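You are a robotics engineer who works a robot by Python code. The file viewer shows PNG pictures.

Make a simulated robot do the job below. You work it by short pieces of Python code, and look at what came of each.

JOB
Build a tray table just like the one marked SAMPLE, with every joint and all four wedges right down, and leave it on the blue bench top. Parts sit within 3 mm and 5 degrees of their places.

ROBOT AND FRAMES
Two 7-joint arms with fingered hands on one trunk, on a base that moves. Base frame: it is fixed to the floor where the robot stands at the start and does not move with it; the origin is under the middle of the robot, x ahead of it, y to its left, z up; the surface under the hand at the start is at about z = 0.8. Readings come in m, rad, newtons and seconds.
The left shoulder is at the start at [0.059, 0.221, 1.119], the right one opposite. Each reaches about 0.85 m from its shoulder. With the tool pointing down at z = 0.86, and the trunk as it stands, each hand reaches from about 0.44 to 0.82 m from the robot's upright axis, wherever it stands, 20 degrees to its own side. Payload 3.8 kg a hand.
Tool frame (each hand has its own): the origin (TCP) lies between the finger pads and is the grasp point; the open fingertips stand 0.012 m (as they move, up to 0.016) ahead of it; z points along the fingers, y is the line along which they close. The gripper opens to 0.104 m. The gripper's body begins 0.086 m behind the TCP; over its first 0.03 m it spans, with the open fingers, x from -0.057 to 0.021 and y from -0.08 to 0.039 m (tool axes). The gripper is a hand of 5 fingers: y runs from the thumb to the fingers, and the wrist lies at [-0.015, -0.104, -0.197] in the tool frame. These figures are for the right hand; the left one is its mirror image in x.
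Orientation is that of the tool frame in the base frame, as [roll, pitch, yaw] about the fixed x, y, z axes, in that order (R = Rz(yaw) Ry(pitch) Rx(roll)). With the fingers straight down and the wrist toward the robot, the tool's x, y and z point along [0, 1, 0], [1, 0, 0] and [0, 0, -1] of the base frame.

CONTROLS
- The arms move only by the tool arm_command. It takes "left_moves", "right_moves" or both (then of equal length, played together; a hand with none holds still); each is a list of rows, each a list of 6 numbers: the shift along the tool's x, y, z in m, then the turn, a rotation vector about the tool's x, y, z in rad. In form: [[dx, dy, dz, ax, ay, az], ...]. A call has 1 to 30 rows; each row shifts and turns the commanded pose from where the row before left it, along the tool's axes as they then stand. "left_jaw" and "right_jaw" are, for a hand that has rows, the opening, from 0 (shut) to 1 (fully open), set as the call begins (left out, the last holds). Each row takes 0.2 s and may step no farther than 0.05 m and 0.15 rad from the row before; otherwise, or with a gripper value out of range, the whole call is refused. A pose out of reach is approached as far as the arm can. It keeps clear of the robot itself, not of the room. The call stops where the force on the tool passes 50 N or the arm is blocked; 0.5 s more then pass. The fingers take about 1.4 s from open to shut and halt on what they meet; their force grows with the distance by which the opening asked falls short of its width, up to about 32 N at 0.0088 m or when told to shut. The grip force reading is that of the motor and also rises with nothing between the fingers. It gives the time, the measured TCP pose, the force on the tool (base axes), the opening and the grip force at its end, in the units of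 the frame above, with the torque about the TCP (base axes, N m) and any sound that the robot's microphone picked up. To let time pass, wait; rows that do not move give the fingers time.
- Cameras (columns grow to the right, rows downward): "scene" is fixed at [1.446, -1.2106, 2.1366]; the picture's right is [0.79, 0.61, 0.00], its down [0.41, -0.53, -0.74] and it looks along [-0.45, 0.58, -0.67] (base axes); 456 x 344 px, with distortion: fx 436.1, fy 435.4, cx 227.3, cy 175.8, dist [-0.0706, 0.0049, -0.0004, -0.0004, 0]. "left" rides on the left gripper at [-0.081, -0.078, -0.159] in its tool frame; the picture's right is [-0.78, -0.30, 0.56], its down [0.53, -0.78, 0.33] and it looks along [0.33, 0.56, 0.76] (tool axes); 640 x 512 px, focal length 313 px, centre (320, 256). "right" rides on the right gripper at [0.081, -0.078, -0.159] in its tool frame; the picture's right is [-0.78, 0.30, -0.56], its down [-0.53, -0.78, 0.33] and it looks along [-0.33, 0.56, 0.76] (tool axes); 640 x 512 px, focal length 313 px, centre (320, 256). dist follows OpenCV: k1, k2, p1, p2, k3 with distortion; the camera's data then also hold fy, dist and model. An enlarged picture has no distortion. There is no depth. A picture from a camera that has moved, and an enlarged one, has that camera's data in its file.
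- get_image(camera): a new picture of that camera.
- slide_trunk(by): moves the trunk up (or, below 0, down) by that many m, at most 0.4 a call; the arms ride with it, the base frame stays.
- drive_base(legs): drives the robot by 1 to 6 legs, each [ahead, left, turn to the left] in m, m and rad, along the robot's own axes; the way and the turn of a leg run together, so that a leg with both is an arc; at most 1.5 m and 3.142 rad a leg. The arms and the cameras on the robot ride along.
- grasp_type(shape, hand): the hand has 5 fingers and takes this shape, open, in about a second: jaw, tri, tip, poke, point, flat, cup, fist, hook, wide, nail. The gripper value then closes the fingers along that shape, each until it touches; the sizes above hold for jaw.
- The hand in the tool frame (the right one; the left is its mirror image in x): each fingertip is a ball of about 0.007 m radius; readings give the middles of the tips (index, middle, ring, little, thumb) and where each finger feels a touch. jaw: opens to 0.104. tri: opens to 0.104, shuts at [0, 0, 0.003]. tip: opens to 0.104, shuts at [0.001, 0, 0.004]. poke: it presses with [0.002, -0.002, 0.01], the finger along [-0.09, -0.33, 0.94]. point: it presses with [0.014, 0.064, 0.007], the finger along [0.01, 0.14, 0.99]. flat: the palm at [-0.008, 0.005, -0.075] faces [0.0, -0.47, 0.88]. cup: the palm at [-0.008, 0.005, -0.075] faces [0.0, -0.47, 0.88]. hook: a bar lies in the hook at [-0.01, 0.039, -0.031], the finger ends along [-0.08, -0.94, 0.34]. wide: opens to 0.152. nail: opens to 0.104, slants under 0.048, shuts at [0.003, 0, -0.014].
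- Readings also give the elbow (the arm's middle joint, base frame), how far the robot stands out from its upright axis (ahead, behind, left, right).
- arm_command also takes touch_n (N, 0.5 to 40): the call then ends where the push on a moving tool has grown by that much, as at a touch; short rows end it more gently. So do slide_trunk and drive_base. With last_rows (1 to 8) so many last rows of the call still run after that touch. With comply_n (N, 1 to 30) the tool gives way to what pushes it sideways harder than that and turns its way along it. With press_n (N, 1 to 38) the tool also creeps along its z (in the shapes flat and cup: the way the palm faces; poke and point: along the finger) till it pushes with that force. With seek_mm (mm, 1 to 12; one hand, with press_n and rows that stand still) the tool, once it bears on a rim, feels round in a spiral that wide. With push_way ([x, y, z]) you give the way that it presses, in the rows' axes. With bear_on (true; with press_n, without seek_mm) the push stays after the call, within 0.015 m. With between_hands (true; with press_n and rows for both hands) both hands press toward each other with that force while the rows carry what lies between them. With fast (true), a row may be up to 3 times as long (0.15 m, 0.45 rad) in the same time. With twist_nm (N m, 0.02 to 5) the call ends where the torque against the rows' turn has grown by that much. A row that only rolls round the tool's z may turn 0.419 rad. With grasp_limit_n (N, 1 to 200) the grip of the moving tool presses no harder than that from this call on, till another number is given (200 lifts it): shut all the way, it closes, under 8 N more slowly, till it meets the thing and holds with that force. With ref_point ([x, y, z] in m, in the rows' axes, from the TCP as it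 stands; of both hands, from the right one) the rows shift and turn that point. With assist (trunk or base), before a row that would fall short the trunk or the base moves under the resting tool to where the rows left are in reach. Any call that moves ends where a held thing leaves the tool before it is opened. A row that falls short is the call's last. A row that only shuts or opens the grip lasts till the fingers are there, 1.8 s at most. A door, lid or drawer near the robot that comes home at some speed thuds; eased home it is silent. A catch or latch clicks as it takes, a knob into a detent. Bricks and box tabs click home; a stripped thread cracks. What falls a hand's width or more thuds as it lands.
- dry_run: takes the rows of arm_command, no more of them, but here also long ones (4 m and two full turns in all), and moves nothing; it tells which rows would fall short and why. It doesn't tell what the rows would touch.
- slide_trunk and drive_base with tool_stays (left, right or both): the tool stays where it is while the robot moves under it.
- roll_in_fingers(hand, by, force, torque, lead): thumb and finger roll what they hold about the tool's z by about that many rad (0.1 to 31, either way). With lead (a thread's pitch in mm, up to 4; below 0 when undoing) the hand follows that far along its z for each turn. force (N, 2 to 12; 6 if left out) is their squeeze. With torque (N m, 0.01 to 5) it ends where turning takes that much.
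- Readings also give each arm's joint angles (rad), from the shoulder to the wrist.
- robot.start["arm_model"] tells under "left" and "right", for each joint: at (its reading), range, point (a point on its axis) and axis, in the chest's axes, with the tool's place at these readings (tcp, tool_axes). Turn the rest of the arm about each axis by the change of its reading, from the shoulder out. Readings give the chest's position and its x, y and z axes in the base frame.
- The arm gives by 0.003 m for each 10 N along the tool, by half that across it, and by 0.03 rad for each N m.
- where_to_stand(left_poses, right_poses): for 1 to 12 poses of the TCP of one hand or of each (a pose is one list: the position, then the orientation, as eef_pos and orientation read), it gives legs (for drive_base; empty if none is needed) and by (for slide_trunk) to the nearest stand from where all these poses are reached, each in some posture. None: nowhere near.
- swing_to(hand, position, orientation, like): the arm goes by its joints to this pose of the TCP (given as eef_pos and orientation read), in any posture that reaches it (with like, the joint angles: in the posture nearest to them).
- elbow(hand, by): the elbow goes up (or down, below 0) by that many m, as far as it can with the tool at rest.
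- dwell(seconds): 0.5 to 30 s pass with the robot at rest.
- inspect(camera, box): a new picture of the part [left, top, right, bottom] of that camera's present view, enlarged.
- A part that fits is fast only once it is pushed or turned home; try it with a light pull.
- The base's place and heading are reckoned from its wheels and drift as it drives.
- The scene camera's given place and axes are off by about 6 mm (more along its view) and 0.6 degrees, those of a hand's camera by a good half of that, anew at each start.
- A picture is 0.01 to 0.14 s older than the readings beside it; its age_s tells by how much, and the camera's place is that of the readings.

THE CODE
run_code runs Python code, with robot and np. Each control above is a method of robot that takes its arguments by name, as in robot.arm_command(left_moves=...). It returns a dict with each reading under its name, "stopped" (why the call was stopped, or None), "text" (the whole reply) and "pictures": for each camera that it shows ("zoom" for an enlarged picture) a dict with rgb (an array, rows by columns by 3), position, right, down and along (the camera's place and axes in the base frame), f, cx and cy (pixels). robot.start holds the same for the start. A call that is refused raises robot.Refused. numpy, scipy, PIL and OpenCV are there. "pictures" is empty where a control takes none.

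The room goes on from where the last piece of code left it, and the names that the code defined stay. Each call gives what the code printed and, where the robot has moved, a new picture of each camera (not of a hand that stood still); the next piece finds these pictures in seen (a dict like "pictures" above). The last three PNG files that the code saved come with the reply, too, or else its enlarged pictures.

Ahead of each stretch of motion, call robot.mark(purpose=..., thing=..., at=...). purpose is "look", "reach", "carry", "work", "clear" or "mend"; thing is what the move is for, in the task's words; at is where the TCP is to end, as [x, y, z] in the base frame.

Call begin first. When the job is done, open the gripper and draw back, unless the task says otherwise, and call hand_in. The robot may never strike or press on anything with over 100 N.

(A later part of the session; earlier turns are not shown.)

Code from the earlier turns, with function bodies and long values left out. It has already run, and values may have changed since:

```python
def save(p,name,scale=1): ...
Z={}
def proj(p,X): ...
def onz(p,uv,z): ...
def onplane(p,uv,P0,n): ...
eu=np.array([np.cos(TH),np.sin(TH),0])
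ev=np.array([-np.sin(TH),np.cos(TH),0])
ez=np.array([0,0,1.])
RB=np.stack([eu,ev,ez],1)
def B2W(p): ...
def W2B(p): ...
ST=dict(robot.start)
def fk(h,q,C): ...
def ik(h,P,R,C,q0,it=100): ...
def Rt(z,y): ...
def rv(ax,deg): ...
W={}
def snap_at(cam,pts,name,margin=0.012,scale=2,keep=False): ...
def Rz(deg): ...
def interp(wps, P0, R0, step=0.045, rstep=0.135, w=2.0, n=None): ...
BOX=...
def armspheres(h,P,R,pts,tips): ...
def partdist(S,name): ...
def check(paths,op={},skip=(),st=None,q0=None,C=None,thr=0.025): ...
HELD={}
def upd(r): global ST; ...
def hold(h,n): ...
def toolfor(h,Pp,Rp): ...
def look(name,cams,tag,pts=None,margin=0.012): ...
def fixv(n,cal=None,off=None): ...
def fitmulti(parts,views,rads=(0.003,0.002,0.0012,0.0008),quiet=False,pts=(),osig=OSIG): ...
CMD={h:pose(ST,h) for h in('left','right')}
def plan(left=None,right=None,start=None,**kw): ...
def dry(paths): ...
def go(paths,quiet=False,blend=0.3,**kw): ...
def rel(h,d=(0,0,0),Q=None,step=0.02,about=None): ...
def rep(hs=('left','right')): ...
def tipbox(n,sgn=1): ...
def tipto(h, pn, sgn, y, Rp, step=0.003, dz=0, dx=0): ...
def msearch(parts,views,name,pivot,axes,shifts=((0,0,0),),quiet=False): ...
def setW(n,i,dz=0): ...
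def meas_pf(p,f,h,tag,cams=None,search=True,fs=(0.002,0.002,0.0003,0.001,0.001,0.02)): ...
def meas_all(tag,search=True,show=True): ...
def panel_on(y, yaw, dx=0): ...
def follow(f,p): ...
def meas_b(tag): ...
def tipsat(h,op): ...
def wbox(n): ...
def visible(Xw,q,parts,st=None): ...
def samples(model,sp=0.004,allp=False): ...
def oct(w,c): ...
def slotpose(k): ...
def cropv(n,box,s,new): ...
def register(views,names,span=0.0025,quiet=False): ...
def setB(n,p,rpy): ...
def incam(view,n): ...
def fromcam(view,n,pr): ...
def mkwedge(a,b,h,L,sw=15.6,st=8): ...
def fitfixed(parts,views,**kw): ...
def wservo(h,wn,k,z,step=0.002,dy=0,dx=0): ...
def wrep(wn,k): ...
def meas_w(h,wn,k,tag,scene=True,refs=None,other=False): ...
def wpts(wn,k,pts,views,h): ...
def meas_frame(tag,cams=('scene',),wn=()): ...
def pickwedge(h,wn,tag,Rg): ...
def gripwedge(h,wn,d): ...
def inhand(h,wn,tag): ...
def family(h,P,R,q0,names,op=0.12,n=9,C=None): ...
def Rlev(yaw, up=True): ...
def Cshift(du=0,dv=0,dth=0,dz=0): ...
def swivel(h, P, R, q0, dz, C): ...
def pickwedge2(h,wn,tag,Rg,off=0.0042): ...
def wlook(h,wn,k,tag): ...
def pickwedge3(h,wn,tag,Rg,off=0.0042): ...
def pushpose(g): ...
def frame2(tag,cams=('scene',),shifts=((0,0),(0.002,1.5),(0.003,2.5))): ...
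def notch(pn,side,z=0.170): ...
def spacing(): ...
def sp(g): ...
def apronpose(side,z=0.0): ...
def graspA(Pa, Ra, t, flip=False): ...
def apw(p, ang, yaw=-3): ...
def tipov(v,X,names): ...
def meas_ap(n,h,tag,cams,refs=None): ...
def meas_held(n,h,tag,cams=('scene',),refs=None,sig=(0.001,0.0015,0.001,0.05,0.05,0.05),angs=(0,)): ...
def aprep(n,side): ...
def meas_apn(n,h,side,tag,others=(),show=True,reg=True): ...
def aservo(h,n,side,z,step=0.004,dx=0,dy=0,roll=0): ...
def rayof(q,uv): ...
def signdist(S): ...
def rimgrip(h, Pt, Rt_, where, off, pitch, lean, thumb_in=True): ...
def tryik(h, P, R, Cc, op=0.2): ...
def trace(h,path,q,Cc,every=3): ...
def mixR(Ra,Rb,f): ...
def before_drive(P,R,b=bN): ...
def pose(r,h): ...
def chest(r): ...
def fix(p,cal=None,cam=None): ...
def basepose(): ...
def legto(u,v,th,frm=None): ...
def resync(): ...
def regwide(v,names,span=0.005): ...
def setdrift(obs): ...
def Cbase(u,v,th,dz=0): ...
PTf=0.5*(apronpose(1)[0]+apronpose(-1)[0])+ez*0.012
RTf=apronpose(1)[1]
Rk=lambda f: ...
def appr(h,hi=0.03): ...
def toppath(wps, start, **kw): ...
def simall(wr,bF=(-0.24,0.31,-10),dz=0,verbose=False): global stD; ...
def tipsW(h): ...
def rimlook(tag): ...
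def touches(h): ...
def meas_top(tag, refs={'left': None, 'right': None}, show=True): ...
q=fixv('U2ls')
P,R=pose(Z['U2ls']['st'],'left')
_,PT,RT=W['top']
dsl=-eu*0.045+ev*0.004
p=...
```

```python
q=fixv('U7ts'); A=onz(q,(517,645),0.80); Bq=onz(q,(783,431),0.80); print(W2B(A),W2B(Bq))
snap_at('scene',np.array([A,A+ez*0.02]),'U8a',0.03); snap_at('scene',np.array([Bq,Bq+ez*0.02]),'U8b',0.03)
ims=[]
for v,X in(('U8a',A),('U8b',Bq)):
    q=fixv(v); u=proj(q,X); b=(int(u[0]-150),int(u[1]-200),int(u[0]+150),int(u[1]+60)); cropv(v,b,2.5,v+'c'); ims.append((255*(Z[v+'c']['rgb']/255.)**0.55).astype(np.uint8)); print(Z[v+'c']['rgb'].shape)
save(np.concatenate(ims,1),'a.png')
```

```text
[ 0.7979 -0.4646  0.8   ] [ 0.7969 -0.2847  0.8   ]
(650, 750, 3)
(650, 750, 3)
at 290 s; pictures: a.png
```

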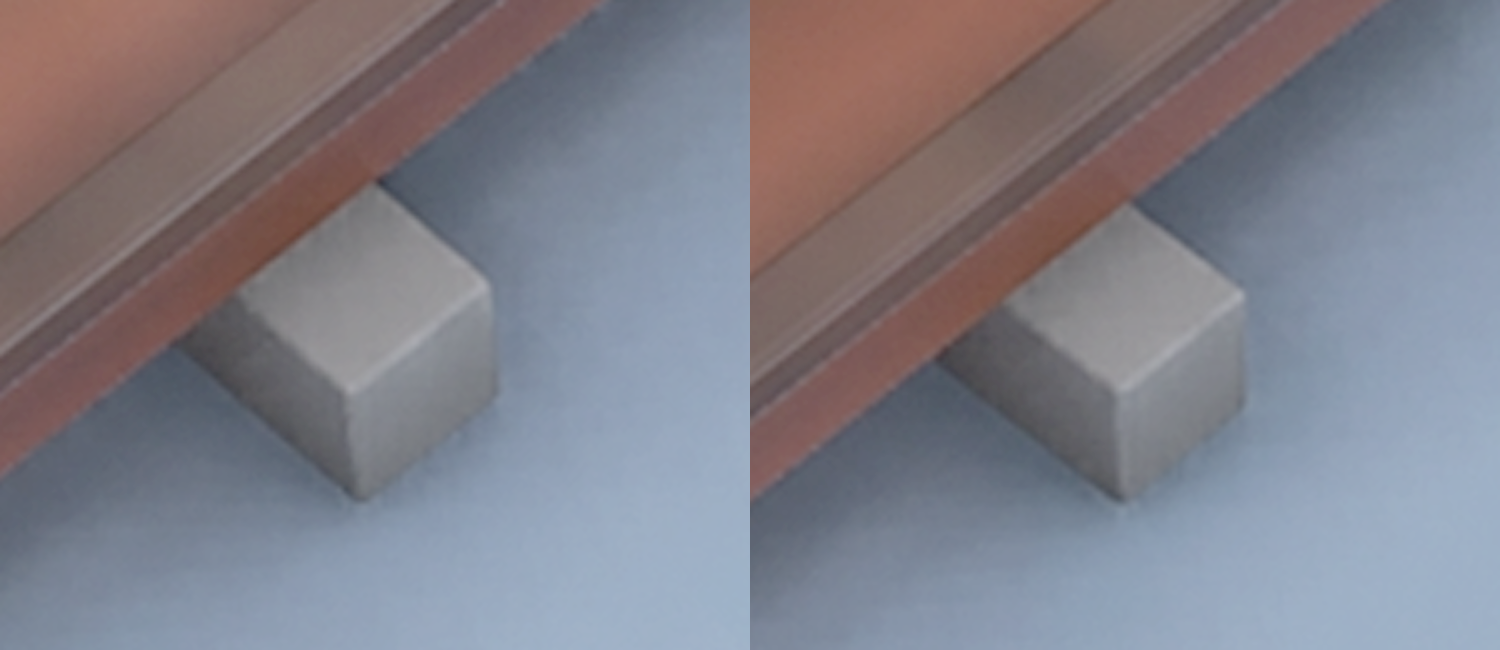

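```python
for v,bot,top_,edge in(('U8ac',(362,502),(345,393),[(237,290),(225,220),(218,188)]),('U8bc',(1124-750,503),(1117-750,394),[(1003-750,299),(997-750,236),(993-750,205)])):
    q=fixv(v); A=onz(q,bot,0.80); T=onplane(q,top_,A,eu); T2=onplane(q,top_,A,ev); print(W2B(A),W2B(T),W2B(T2))
    E=onz(q,edge[0],T[2]); print('  board bottom edge',W2B(E),[W2B(onplane(q,e,E,eu)) for e in edge[1:]])
```

```text
[ 0.7971 -0.4656  0.8   ] [ 0.7971 -0.4661  0.8176] [ 0.7963 -0.4656  0.8163]
  board bottom edge [ 0.7813 -0.4654  0.8176] [array([ 0.7813, -0.4658,  0.8287]), array([ 0.7813, -0.4662,  0.834 ])]
[ 0.7967 -0.285   0.8   ] [ 0.7967 -0.2857  0.8173] [ 0.796  -0.285   0.8161]
  board bottom edge [ 0.7804 -0.2851  0.8173] [array([ 0.7804, -0.2857,  0.8274]), array([ 0.7804, -0.2861,  0.8324])]
at 290 s; pictures: none, as the robot has not moved
```

```python
vt=look('top',['scene'],'U9t'); W['top']=(W['top'][0],B2W((0.651,-0.3622,0.8288)),Rz(0.1)); fitmulti({'top':(0.002,0.002,0.0002,0.0015,0.0015,0.01)},vt,rads=(0.002,0.0012,0.0008))
_,PT0,RT0=W['top']
def undergrip(h,Pt,Rt_,off,yf,zf,j,pitch=50,lean=7):
    # yf, zf: where the two fingertips' middles are, in the top's axes
    o=np.array([0,1.,0])*(1 if h=='left' else -1); p=np.radians(pitch); al=np.array([1.,0,0])
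    y=o*np.cos(p)-ez*np.sin(p); z=-o*np.sin(p)-ez*np.cos(p); R=Rt(z,y); Q=rv(y,lean)
    if (Q@z)@al<z@al: Q=Q.T
    R=Q@R; P=o*yf+al*off+ez*zf-R@np.array([0,0.0072+0.0515*j,0.004])
    return Pt+Rt_@P,Rt_@R
def realhand(h,P,R,j):
    sx=1 if h=='right' else -1; S=[]; yt=0.0072+0.0515*j
    for x in(0.009,-0.009):
        ch=[((x,yt,0.004),0.007),((x,yt+0.0078,-0.0088),0.0075),((x,yt+0.0152,-0.0336),0.0085),((x*1.2,0.022,-0.078),0.012)]
        for (a,ra),(b,rb) in zip(ch[:-1],ch[1:]):
            for t in np.linspace(0,1,6): v=np.array(a)*(1-t)+np.array(b)*t; S.append(np.r_[P+R@(v*[sx,1,1]),ra*(1-t)+rb*t])
    return np.array(S)
OF={'left':0.042,'right':-0.042}
def UG(h,yf,zf,j=0.30,**k): return undergrip(h,PT0,RT0,OF[h],yf,zf,j,**k)
def wre(h):
    P,R=CMD[h]; A=UG(h,0.194,0.006,pitch=44); 
    return [(P+ez*0.012,R,0.008),A+(0.012,),UG(h,0.1925,-0.014)+(0.008,)]
pU=plan(left=wre('left'),right=wre('right'),rstep=0.12,w=1.5)
full={h:pU[h]+interp([UG(h,0.1915,-0.0195),UG(h,0.1735,-0.0195)],*pU[h][-1],step=0.006,w=0.01) for h in pU}
q=check(full,{'left':0.3,'right':0.3},thr=0.03); d=dry(full)
for h in full:
    qq=np.array(ST[h+'_joint angles']); o=[]
    for P,R in full[h]:
        qq,_=ik(h,P,R,chest(ST),qq,30); S,Nn=armspheres(h,P,R,fk(h,qq,chest(ST))[2],tipsat(h,0.3)); k=[i for i,n in enumerate(Nn) if n not in('i','m')]; F=realhand(h,P,R,0.3); Xb=F[:,:3]@RB
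        rk=(np.linalg.norm(np.maximum(np.maximum(np.array(BOX['rack'][0])-Xb,Xb-np.array(BOX['rack'][1])),0),axis=1)-F[:,3]).min()
        o.append((round(signdist(F).min()*1000) if h=='right' else round(rk*1000),round(signdist(S[k]).min()*1000),Nn[k[signdist(S[k]).argmin()]],round(partdist(F,'top').min()*1000,1)))
    print(h,o)
```

```text
top B [ 0.65   -0.362   0.8288] rpy [ 0.01 -0.09  0.14] [('U9ts', 386, 0.26)]
rows 15 ikerr {'left': np.float64(0.0001), 'right': np.float64(0.0001)} margin {'left': 0.37, 'right': 0.16} {'left': [1.42, 0.6, -1.15, 0.89, 1.39, -1.39, 2.06], 'right': [1.18, 0.13, -0.44, 0.89, 0.67, -1.69, 1.77]}
  close: {('left', 'bench'): (-0.0, 'm', 14), ('left', 'rack'): (0.012, 'i', 11), ('left', 'top'): (-0.005, 'i', 14), ('right', 'bench'): (-0.0, 'm', 14), ('right', 'top'): (-0.005, 'i', 14)}
DRY every row is in reach
left [(40, 330, 'wrist', np.float64(6.0)), (43, 332, 'wrist', np.float64(6.1)), (42, 344, 'wrist', np.float64(6.6)), (38, 364, 'wrist', np.float64(6.5)), (35, 371, 'th', np.float64(6.4)), (31, 373, 'th', np.float64(6.3)), (27, 375, 'th', np.float64(6.3)), (24, 377, 'th', np.float64(6.0)), (18, 378, 'th', np.float64(5.4)), (13, 379, 'th', np.float64(4.9)), (11, 379, 'th', np.float64(5.0)), (9, 378, 'th', np.float64(6.2)), (14, 372, 'th', np.float64(2.2)), (18, 366, 'th', np.float64(-0.2)), (23, 361, 'th', np.float64(-1.3))]
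right [(43, 79, 'th', np.float64(11.0)), (45, 81, 'th', np.float64(11.7)), (44, 81, 'th', np.float64(11.9)), (40, 79, 'th', np.float64(10.7)), (36, 76, 'th', np.float64(9.5)), (31, 69, 'knuckles', np.float64(8.3)), (27, 59, 'knuckles', np.float64(7.2)), (22, 51, 'knuckles', np.float64(6.2)), (18, 45, 'knuckles', np.float64(5.5)), (14, 40, 'knuckles', np.float64(4.9)), (13, 39, 'knuckles', np.float64(5.0)), (10, 36, 'knuckles', np.float64(6.2)), (12, 36, 'knuckles', np.float64(2.2)), (14, 36, 'knuckles', np.float64(-0.2)), (16, 36, 'knuckles', np.float64(-1.3))]
at 290 s; pictures: scene, 1183_zoom.png
```

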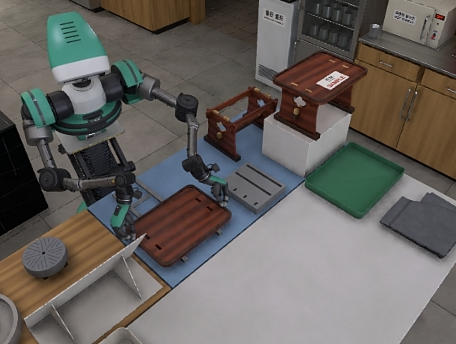

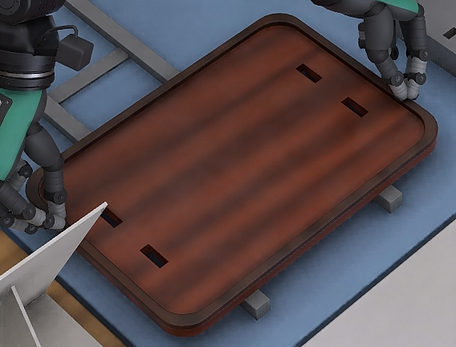

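```python
def wre(h):
    P,R=CMD[h]; 
    return [(P+ez*0.010,R,0.008),UG(h,0.1925,0.006,pitch=42)+(0.012,),UG(h,0.1915,-0.014,pitch=47)+(0.008,)]
pU=plan(left=wre('left'),right=wre('right'),rstep=0.12,w=1.5); pU={h:[CMD[h]]+pU[h] for h in pU}
robot.mark(purpose='mend',thing='take the top board anew, fingers under its ends',at=[float(x) for x in UG('right',0.1735,-0.0195)[0]])
r=go(pU,left_jaw=0.30,right_jaw=0.30)
vt=look('top',['scene'],'V0t'); fitmulti({'top':(0.002,0.002,0.0002,0.0015,0.0015,0.01)},vt,rads=(0.002,0.0012,0.0008))
o=rimlook('V1')
```

```text
left B [ 0.6914 -0.1842  0.8322] F [-0.2  0.2 -0.6] T [ 0.02  0.02 -0.02] op 0.0319 grip 0.0 q [ 1.43  0.61 -1.14  0.88  1.34 -1.43  2.04]
right B [ 0.6104 -0.5405  0.8336] F [0.3 0.  0.2] T [ 0.01 -0.01  0.01] op 0.0294 grip 0.0 q [ 1.24  0.19 -0.56  0.87  0.75 -1.67  1.78]
t 293.6 stopped None []
  err left [ 0.4 -1.3 -2. ] mm [-0.34  0.19 -0.29] deg
  err right [ 2.4  0.6 -0.4] mm [ 0.06 -0.08  0.07] deg
top B [ 0.6498 -0.3621  0.8288] rpy [ 0.04 -0.17  0.1 ] [('V0ts', 390, 0.27)]
reg ('left', 293.6) 110 [-3.4 -0.   1.5 -0.1 -0.2 -0.8]
left readings [[51.1, 191.3, -15.7], [33.5, 190.4, -16.3], [41.8, 160.4, 19.2]] picture shift [-3.2  1.6 -1.1]
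reg ('right', 293.6) 129 [ 1.   0.6  0.9  0.3  0.1 -0.4]
right readings [[-30.5, -190.9, -12.5], [-47.9, -189.1, -14.3], [-39.7, -159.7, 20.8]] picture shift [-1.3  0.1 -0.5]
at 294 s; pictures: scene, right, left, a.png
```

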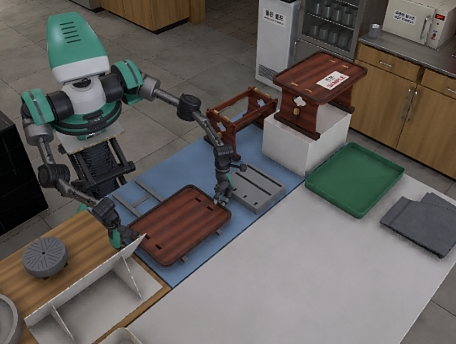

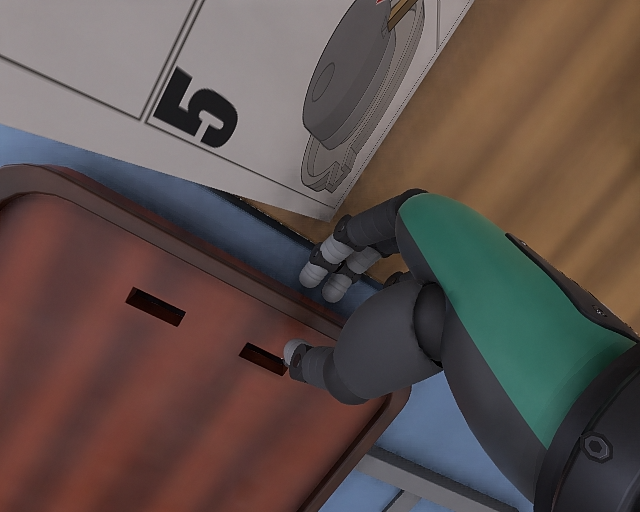

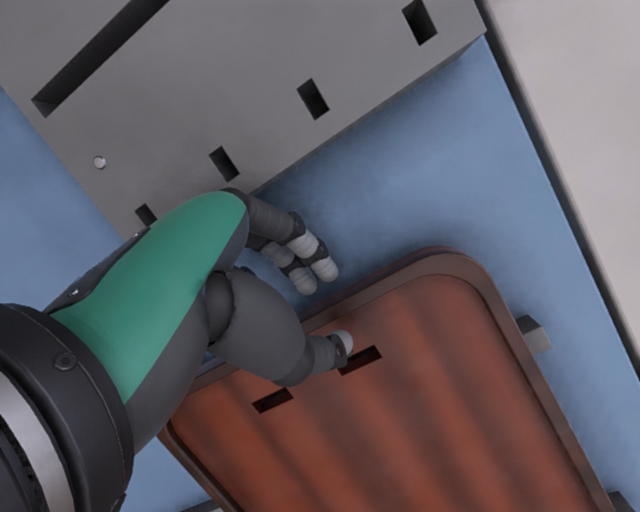

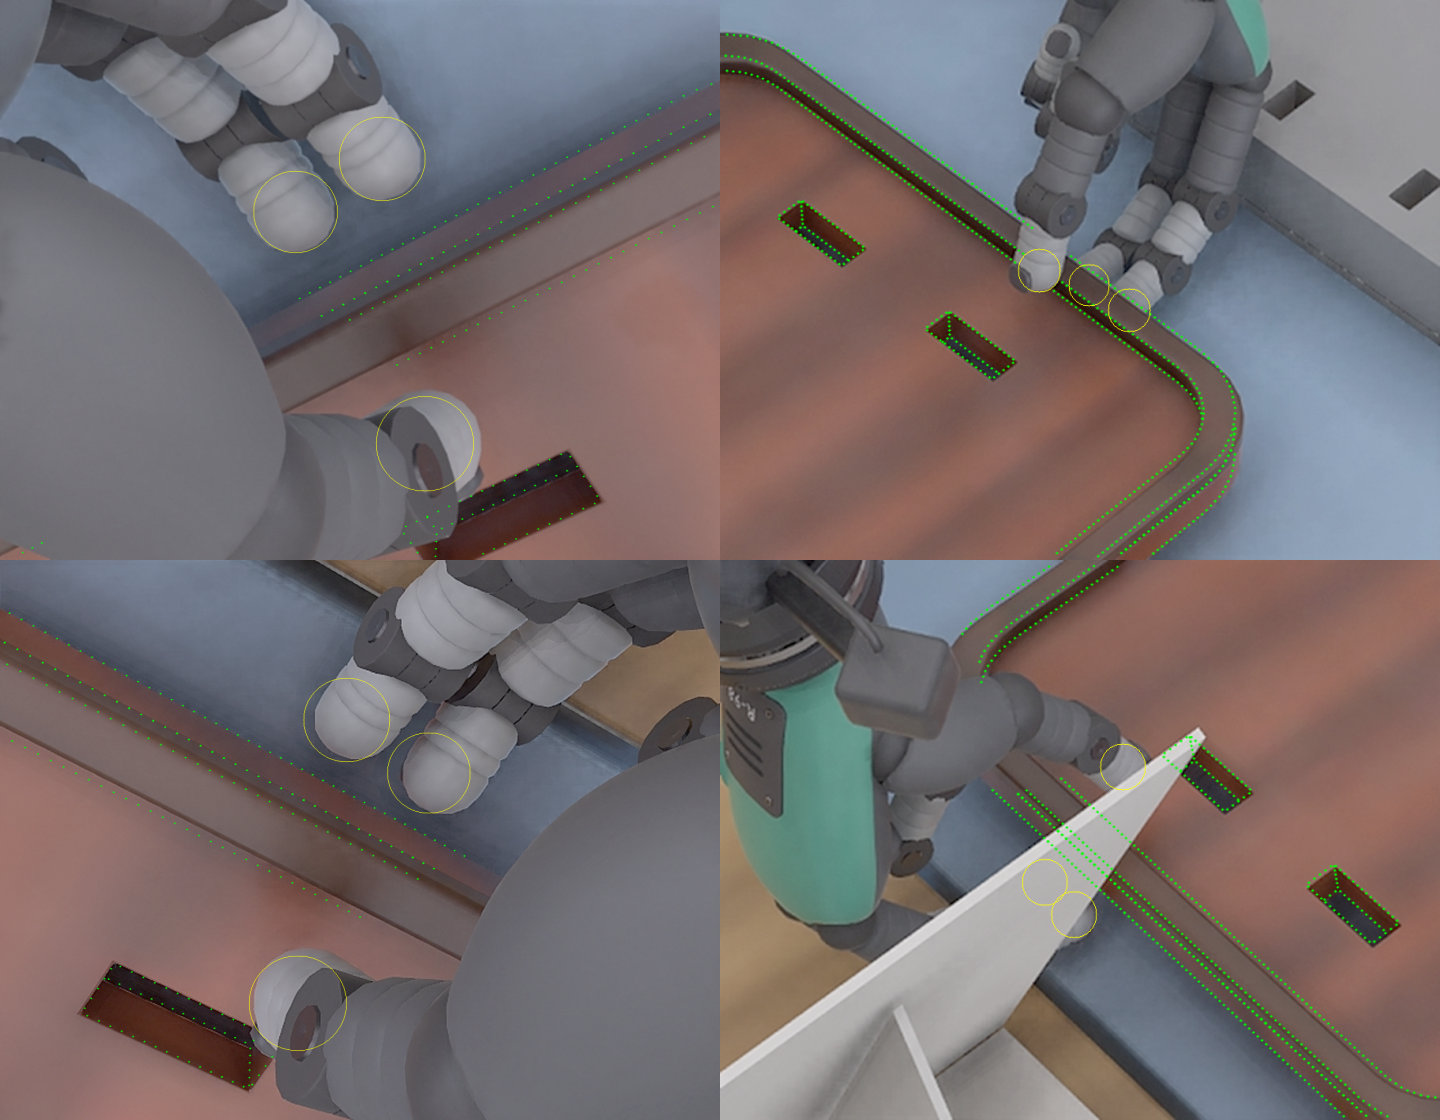

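```python
_,PT0,RT0=W['top']; RT0=Rz(0.12)
cor={h:(CMD[h][0]-pose(ST,h)[0])-0.7*(o[h][1]-o[h][0]).mean(0) for h in('left','right')}
def UGc(h,*a,**k): P,R=UG(h,*a,**k); return (P+cor[h],R)
p=plan(**{h:[UGc(h,0.1895,-0.0192,pitch=49)+(0.0025,),UGc(h,0.1735,-0.0195)+(0.004,)] for h in('left','right')},rstep=0.03,w=1)
r=go(p,touch_n=7,blend=0)
vt=look('top',['scene'],'V2t'); fitmulti({'top':(0.002,0.002,0.0005,0.003,0.003,0.01)},vt,rads=(0.002,0.0012,0.0008))
o=rimlook('V2')
for h in('left','right'): print(h,'touch in top frame',[np.round((x-W['top'][1])@W['top'][2]*1000,1).tolist() for x in touches(h)])
```

```text
left B [ 0.6921 -0.1986  0.8314] F [0.1 2.  2. ] T [0.16 0.03 0.  ] op 0.0304 grip 0.0 q [ 1.42  0.58 -1.12  0.86  1.35 -1.41  2.04]
right B [ 0.608  -0.5263  0.8305] F [ 1.3 -2.8  4.8] T [-0.27  0.03  0.08] op 0.0315 grip 0.1 q [ 1.22  0.18 -0.54  0.88  0.76 -1.67  1.79]
t 295.5 stopped None ['left_touch: [[-0.0094, 0.0213, -0.0016], [0.0088, 0.042, -0.0009], -, -, -]', 'right_touch: [[0.0085, 0.0208, -0.0032], [-0.0089, 0.0427, -0.002], -, -, -]']
  err left [-1.1  2.1  0.9] mm [ 0.44  0.01 -0.22] deg
  err right [ 0.1 -1.9  0.8] mm [-0.39 -0.06  0.13] deg
top B [ 0.6499 -0.362   0.8286] rpy [ 0.08 -0.33  0.07] [('V2ts', 391, 0.23)]
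reg ('left', 295.5) 107 [-3.2  0.4  1.4  0.1 -0.3 -0.6]
left readings [[50.3, 175.7, -18.0], [34.0, 174.1, -17.7], [42.3, 146.6, 19.0]] picture shift [-3.2  1.1 -1. ]
reg ('right', 295.5) 126 [ 1.4  0.5  1.2  0.3  0.2 -0.4]
right readings [[-32.4, -177.8, -18.4], [-49.1, -175.0, -16.9], [-42.0, -146.3, 18.9]] picture shift [-1.8 -0.1 -0.9]
left touch in top frame [[51.5, 179.1, -12.2], [33.5, 190.4, -29.7]]
right touch in top frame [[-34.0, -180.9, -10.7], [-51.2, -192.6, -29.5]]
at 296 s; pictures: scene, right, left, a.png
```

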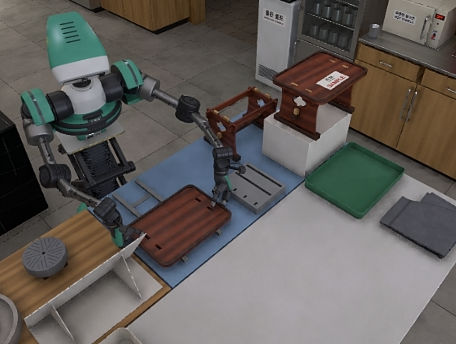

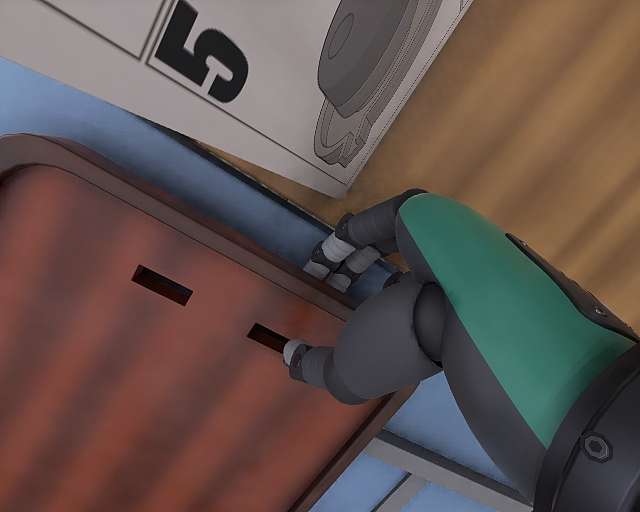

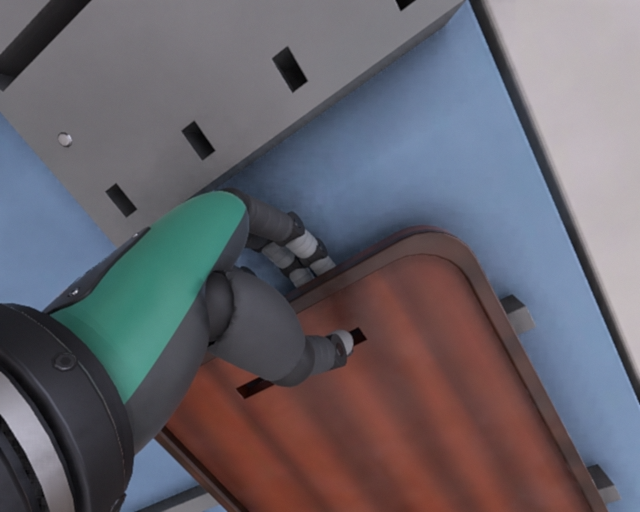

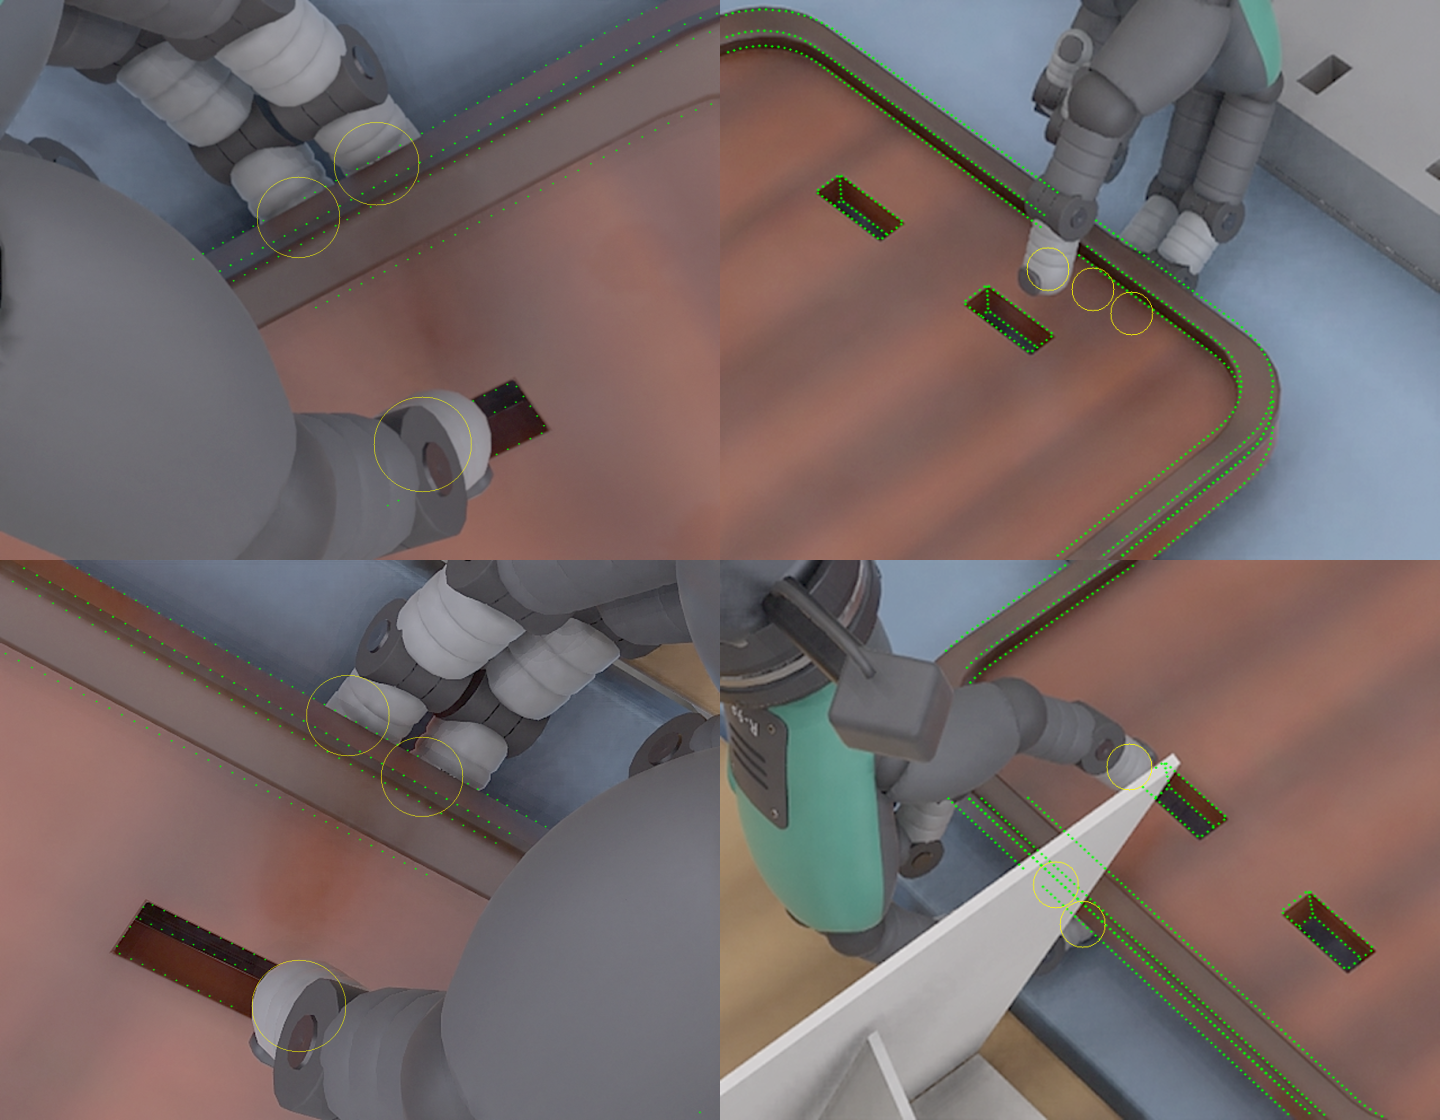

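```python
r=go(plan(left=[rel('left',-ev*0.003+ez*0.002,step=0.0018)],right=[rel('right',ev*0.004+ez*0.0025,step=0.0018)],w=0.5),quiet=False,blend=0)
r=robot.arm_command(left_moves=[[0]*6],right_moves=[[0]*6],left_jaw=0.0,right_jaw=0.0,grasp_limit_n=16); upd(r); rep()
W['top']=(W['top'][0],W['top'][1]+ez*0.004,W['top'][2]); vt=meas_top('V3',show=False)
o=rimlook('V3')
for h in('left','right'): print(h,'touch in top frame',[np.round((x-W['top'][1])@W['top'][2]*1000,1).tolist() for x in touches(h)])
```

```text
left B [ 0.6938 -0.1999  0.8324] F [ 0.5  3.2 -0.9] T [0.08 0.04 0.04] op 0.0315 grip 0.1 q [ 1.42  0.57 -1.12  0.86  1.35 -1.42  2.04]
right B [ 0.6083 -0.5227  0.8325] F [-0.2 -3.7  2.5] T [-0.18  0.09  0.05] op 0.0313 grip 0.0 q [ 1.22  0.17 -0.54  0.89  0.76 -1.67  1.8 ]
t 296.8 stopped None ['left_touch: [[-0.01, 0.0221, -0.0031], [0.01, 0.042, -0.0011], -, -, -]', 'right_touch: [[0.0086, 0.0234, -0.0049], [-0.0099, 0.0431, -0.0007], -, -, -]']
  err left [ 0.7  3.8 -0.1] mm [ 0.43  0.12 -0.22] deg
  err right [ 0.4 -2.3  0.3] mm [-0.43  0.18  0.07] deg
left B [ 0.6926 -0.2019  0.8321] F [ 0.  -0.9  0.4] T [-0.26  0.03  0.03] op 0.0181 grip 15.9 q [ 1.42  0.58 -1.11  0.87  1.36 -1.41  2.04]
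right B [ 0.6073 -0.5196  0.8322] F [-0.4  0.4 -0.5] T [ 0.3  -0.02  0.03] op 0.0171 grip 16.7 q [ 1.21  0.17 -0.54  0.89  0.77 -1.67  1.8 ]
t 299.5 stopped None ['left_touch: [[-0.0093, 0.0236, -0.0042], [0.0088, 0.0174, -0.0004], -, -, [0.0008, -0.0009, 0.0056]]', 'right_touch: [[0.0101, 0.025, -0.0071], [-0.0092, 0.0162, 0.0005], -, -, [-0.0005, -0.0028, 0.0062]]']
score 193 top [ 0.6501 -0.3616  0.8286] [ 0.11 -0.48 -0.27]
reg ('left', 299.5) 119 [-2.7 -0.7  1.1  0.2  0.1 -0.9]
left readings [[51.1, 172.6, -17.2], [32.7, 170.7, -16.6], [41.9, 155.1, 4.9]] picture shift [-2.2  1.7 -1.1]
reg ('right', 299.5) 94 [-0.3  0.6  1.7  0.2  0.  -0.5]
right readings [[-33.2, -171.0, -15.3], [-50.7, -167.2, -14.1], [-40.4, -153.3, 8.2]] picture shift [-0.4  1.1 -1.5]
left touch in top frame [[50.3, 179.1, -12.1], [32.8, 170.4, -10.9], [41.7, 155.0, -0.1]]
right touch in top frame [[-32.8, -180.5, -9.8], [-51.1, -167.4, -9.2], [-41.8, -151.6, 2.4]]
at 300 s; pictures: scene, right, left, a.png
```

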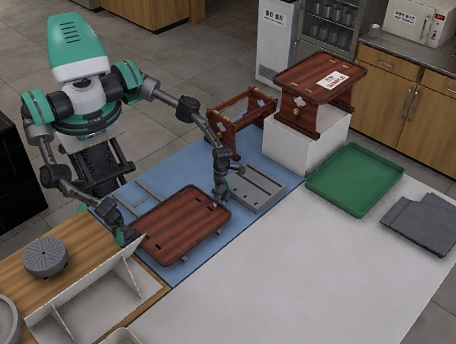

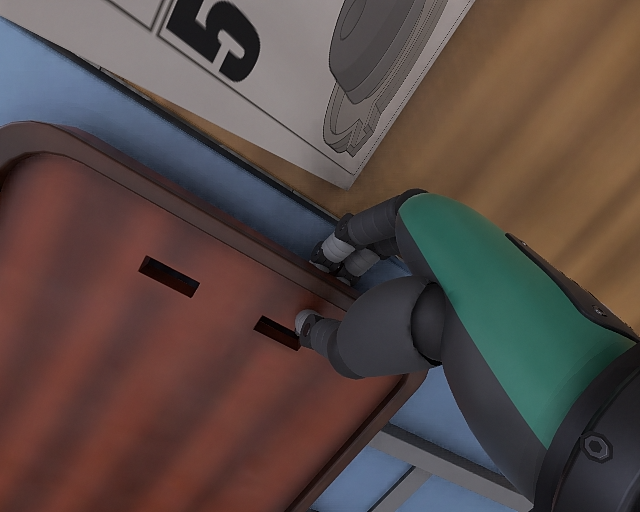

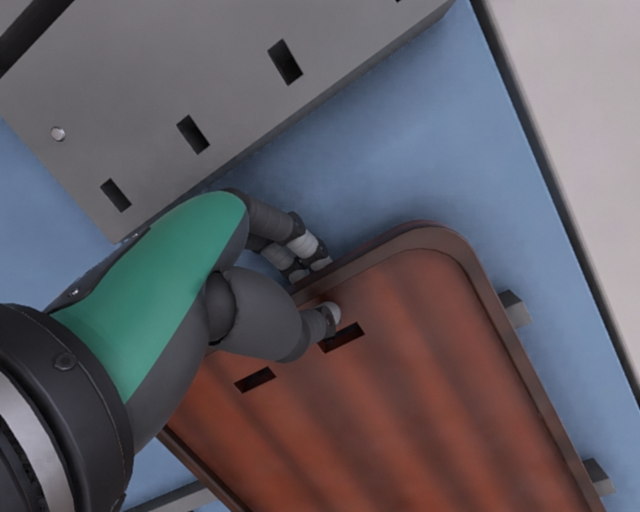

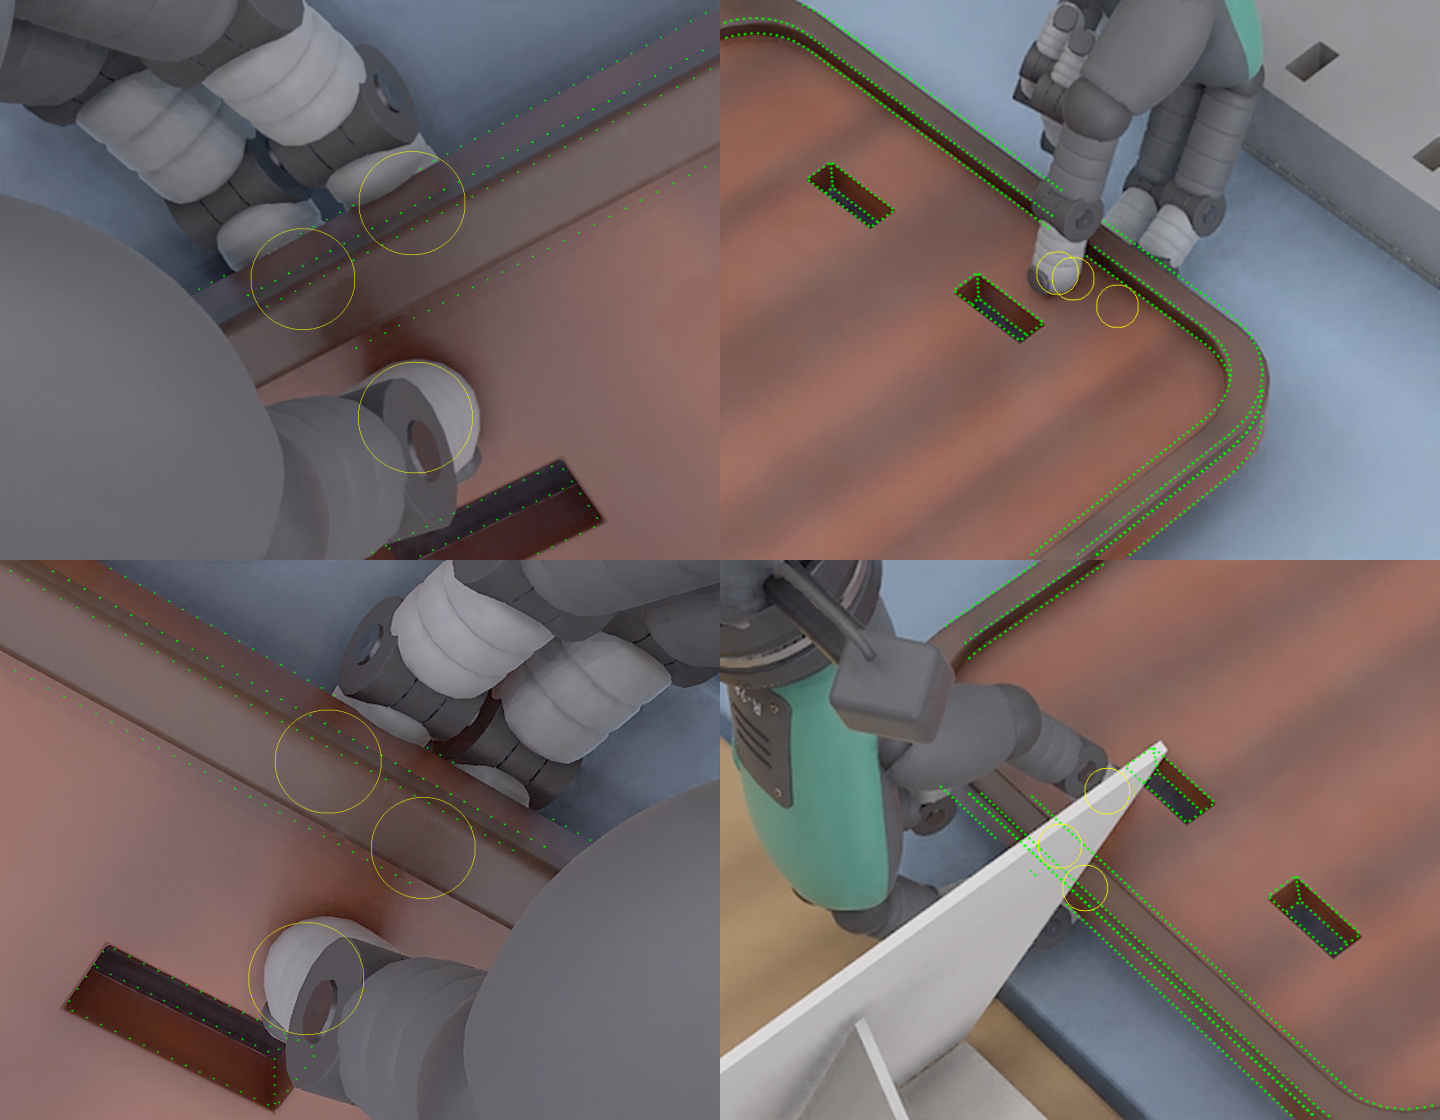

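```python
for h in('left','right'): hold(h,'top')
robot.mark(purpose='carry',thing='top board onto the four tenons',at=[float(x) for x in toolfor('right',PTf,RTf)[0]])
z0={h:pose(ST,h)[0][2] for h in HELD}; zt=W['top'][1][2]
r=go(plan(left=[rel('left',ez*0.025,step=0.005)],right=[rel('right',ez*0.025,step=0.005)],w=2),blend=0)
vt=meas_top('V4'); print('hands rose',{h:round((pose(ST,h)[0][2]-z0[h])*1000,1) for h in z0},'top rose',round((W['top'][1][2]-zt)*1000,1))
for h in('left','right'): print(h,'touch in top frame',[np.round((x-W['top'][1])@W['top'][2]*1000,1).tolist() for x in touches(h)])
```

```text
left B [ 0.6932 -0.2016  0.8591] F [-0.3 -0.1 -3.3] T [-0.26  0.    0.03] op 0.0182 grip 16.5 q [ 1.47  0.6  -1.14  0.9   1.39 -1.45  2.07]
right B [ 0.6086 -0.5205  0.8558] F [ 0.5 -0.5 -2.8] T [ 0.31 -0.    0.02] op 0.0174 grip 16.0 q [ 1.26  0.21 -0.61  0.92  0.86 -1.69  1.85]
t 301.5 stopped None ['left_touch: [[-0.0102, 0.0234, -0.0038], [0.0095, 0.0173, 0.001], -, -, [0.0012, -0.0009, 0.0056]]', 'right_touch: [[0.0101, 0.0247, -0.0071], [-0.0075, 0.0173, 0.0011], -, -, [-0.0002, -0.002, 0.0049]]']
  err left [0.1 2.1 1.6] mm [0.08 0.2  0.04] deg
  err right [ 0.7 -0.2 -1.4] mm [ 0.08  0.13 -0.01] deg
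score 185 top [ 0.6492 -0.3614  0.853 ] [ 0.44 -0.97 -0.04]
hands rose {'left': np.float64(27.0), 'right': np.float64(23.6)} top rose 24.3
left touch in top frame [[53.3, 178.7, -10.9], [34.4, 169.2, -10.4], [43.5, 154.9, 1.2]]
right touch in top frame [[-31.4, -181.4, -8.9], [-48.0, -168.8, -9.6], [-40.0, -154.1, 3.1]]
at 301 s; pictures: scene, right, left, a.png
```

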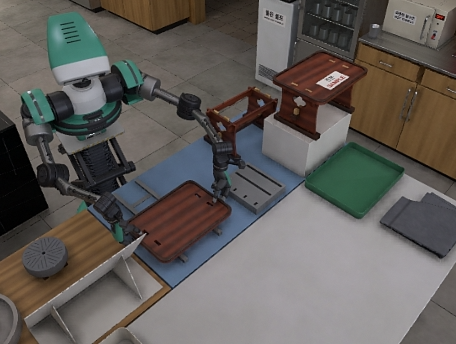

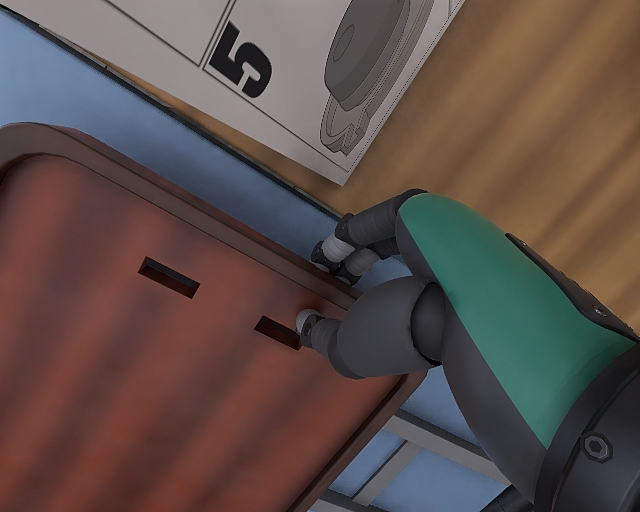

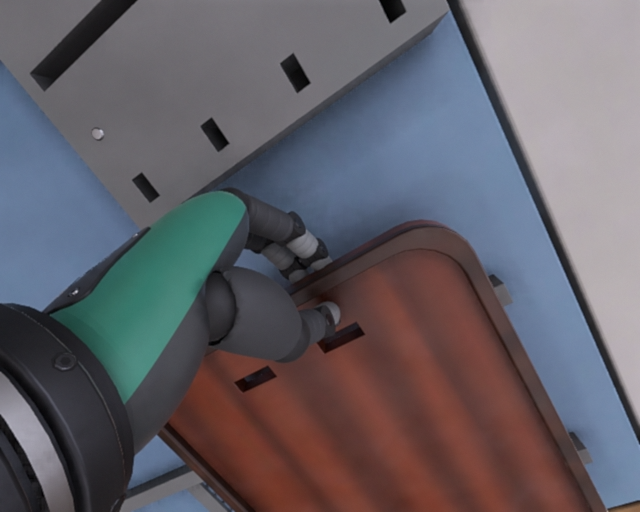

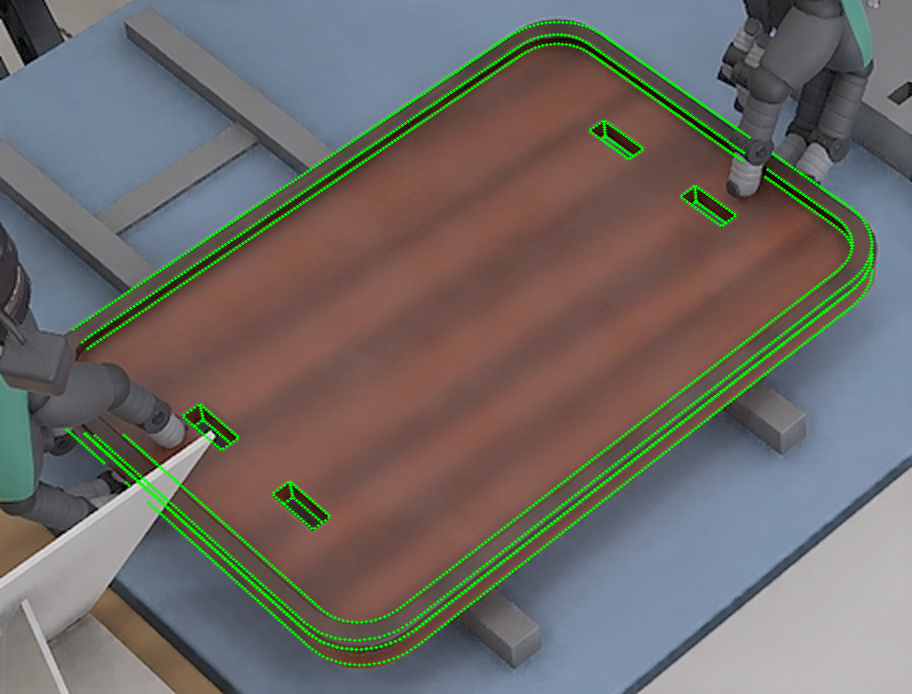

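```python
for h in('left','right'): hold(h,'top')
r=robot.slide_trunk(by=0.21); upd(r); resync(); rep(); print(ST['chest position'],ST['chest axes'],ST['trunk travel left (down, up)'])
vt=meas_top('V5')
for h in('left','right'): print(h,'touch in top frame',[np.round((x-W['top'][1])@W['top'][2]*1000,1).tolist() for x in touches(h)])
```

```text
left B [ 0.6945 -0.2017  0.9798] F [ 1.3  0.4 -3.3] T [-0.41  0.02 -0.03] op 0.0171 grip 15.9 q [ 1.45  0.33 -1.17  0.38  1.39 -1.4   1.83]
right B [ 0.6087 -0.5198  0.9788] F [-0.1  0.8 -3.9] T [ 0.28  0.   -0.02] op 0.0172 grip 16.4 q [ 1.35  0.06 -0.65  0.42  0.87 -1.53  1.66]
t 303.6 stopped None ['left_touch: [[-0.0101, 0.0235, -0.0044], [0.0097, 0.0171, 0.0009], -, -, [0.0008, -0.001, 0.0055]]', 'right_touch: [[0.0104, 0.0251, -0.0074], [-0.0089, 0.0168, 0.0011], -, -, [0.0005, -0.0021, 0.0052]]', 'right hand out of reach, approached as far as the arm can: row 1']
[-0.0789, -0.3064, 1.2475] [[0.954, -0.2951, -0.0537], [0.2955, 0.9553, -0.0005], [0.0515, -0.0154, 0.9986]] [-0.32, 0.137]
score 219 top [ 0.6461 -0.3603  0.9724] [ 0.6  -0.82 -0.34]
left touch in top frame [[56.7, 178.3, -9.7], [37.8, 168.1, -9.3], [47.4, 154.0, 2.3]]
right touch in top frame [[-26.9, -182.5, -5.0], [-45.2, -169.0, -5.4], [-35.3, -154.4, 6.8]]
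at 304 s; pictures: scene, right, left, a.png
```

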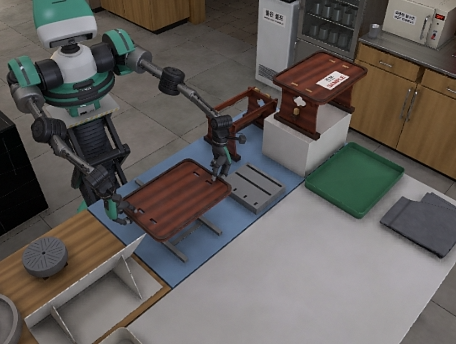

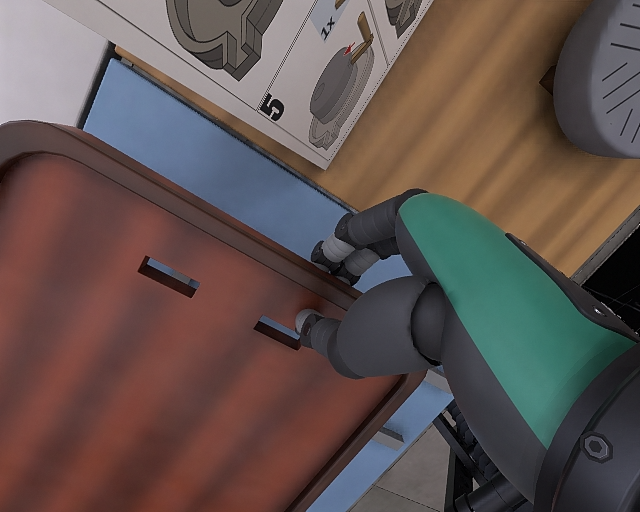

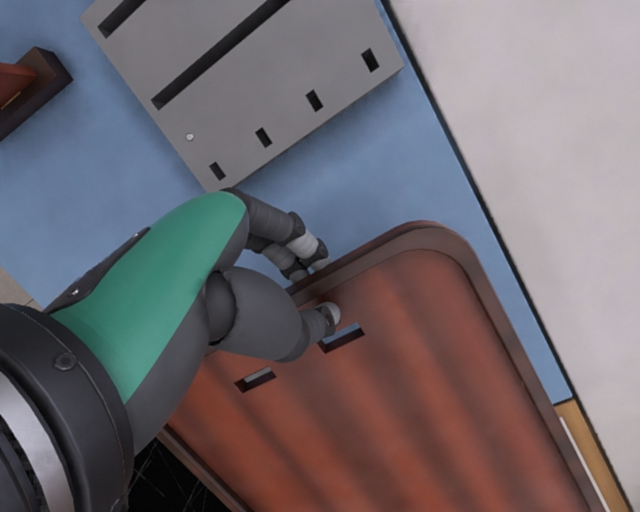

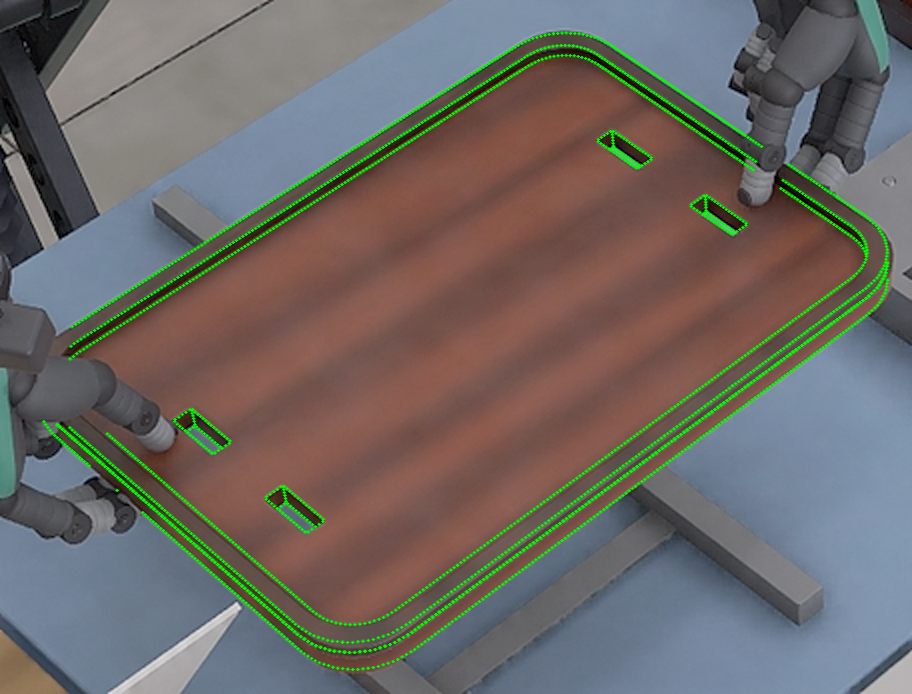

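```python
upd(ST); PTc=0.5*sum(pose(ST,h)[0]+pose(ST,h)[1]@HELD[h][1] for h in HELD); print(W2B(PTc),[W2B(pose(ST,h)[0]+pose(ST,h)[1]@HELD[h][1]) for h in HELD])
def both(d,Q=None,about=None,step=0.02,**kw):
    about=W['top'][1] if about is None else about
    return {h:rel(h,d,Q,step,about) for h in('left','right')}
for du,dz in((-0.06,0.085),(-0.09,0.085),(-0.12,0.085)):
    b=both(eu*du+ez*dz); p=plan(left=[b['left']],right=[b['right']]); print(du,dz); q=check(p,{'left':0.17,'right':0.17},skip=('top',),thr=0.06)
    b=both(eu*du+ez*(dz-0.055)); check({h:[b[h][:2]] for h in b},{'left':0.17,'right':0.17},skip=('top',),q0=q,thr=0.0)
```

```text
[ 0.6497 -0.361   0.9747] [array([ 0.6503, -0.3614,  0.9738]), array([ 0.649 , -0.3606,  0.9757])]
-0.06 0.085
rows 8 ikerr {'left': np.float64(0.0001), 'right': np.float64(0.0001)} margin {'left': 0.41, 'right': 0.13} {'left': [1.42, 0.7, -1.13, 1.11, 1.43, -1.58, 2.21], 'right': [1.18, 0.29, -0.58, 1.12, 0.93, -1.87, 1.95]}
  close: {}
rows 1 ikerr {'left': np.float64(0.0001), 'right': np.float64(0.0)} margin {'left': 0.53, 'right': 0.23} {'left': [1.34, 0.7, -1.15, 1.11, 1.41, -1.48, 2.19], 'right': [1.09, 0.3, -0.6, 1.12, 0.91, -1.78, 1.92]}
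  close: {}
-0.09 0.085
rows 9 ikerr {'left': np.float64(0.0001), 'right': np.float64(0.0001)} margin {'left': 0.43, 'right': 0.08} {'left': [1.38, 0.8, -1.12, 1.31, 1.45, -1.58, 2.3], 'right': [1.09, 0.35, -0.55, 1.32, 0.96, -1.93, 2.03]}
  close: {}
rows 1 ikerr {'left': np.float64(0.0), 'right': np.float64(0.0)} margin {'left': 0.53, 'right': 0.18} {'left': [1.29, 0.8, -1.14, 1.31, 1.42, -1.48, 2.28], 'right': [0.99, 0.36, -0.58, 1.32, 0.93, -1.83, 1.99]}
  close: {}
-0.12 0.085
rows 10 ikerr {'left': np.float64(0.0002), 'right': np.float64(0.0001)} margin {'left': 0.43, 'right': 0.03} {'left': [1.34, 0.88, -1.1, 1.48, 1.47, -1.58, 2.38], 'right': [1.0, 0.41, -0.52, 1.49, 1.0, -1.97, 2.09]}
  close: {}
rows 1 ikerr {'left': np.float64(0.0), 'right': np.float64(0.0)} margin {'left': 0.54, 'right': 0.14} {'left': [1.25, 0.89, -1.13, 1.48, 1.43, -1.47, 2.36], 'right': [0.91, 0.42, -0.55, 1.48, 0.96, -1.87, 2.05]}
  close: {}
at 304 s; pictures: none, as the robot has not moved
```

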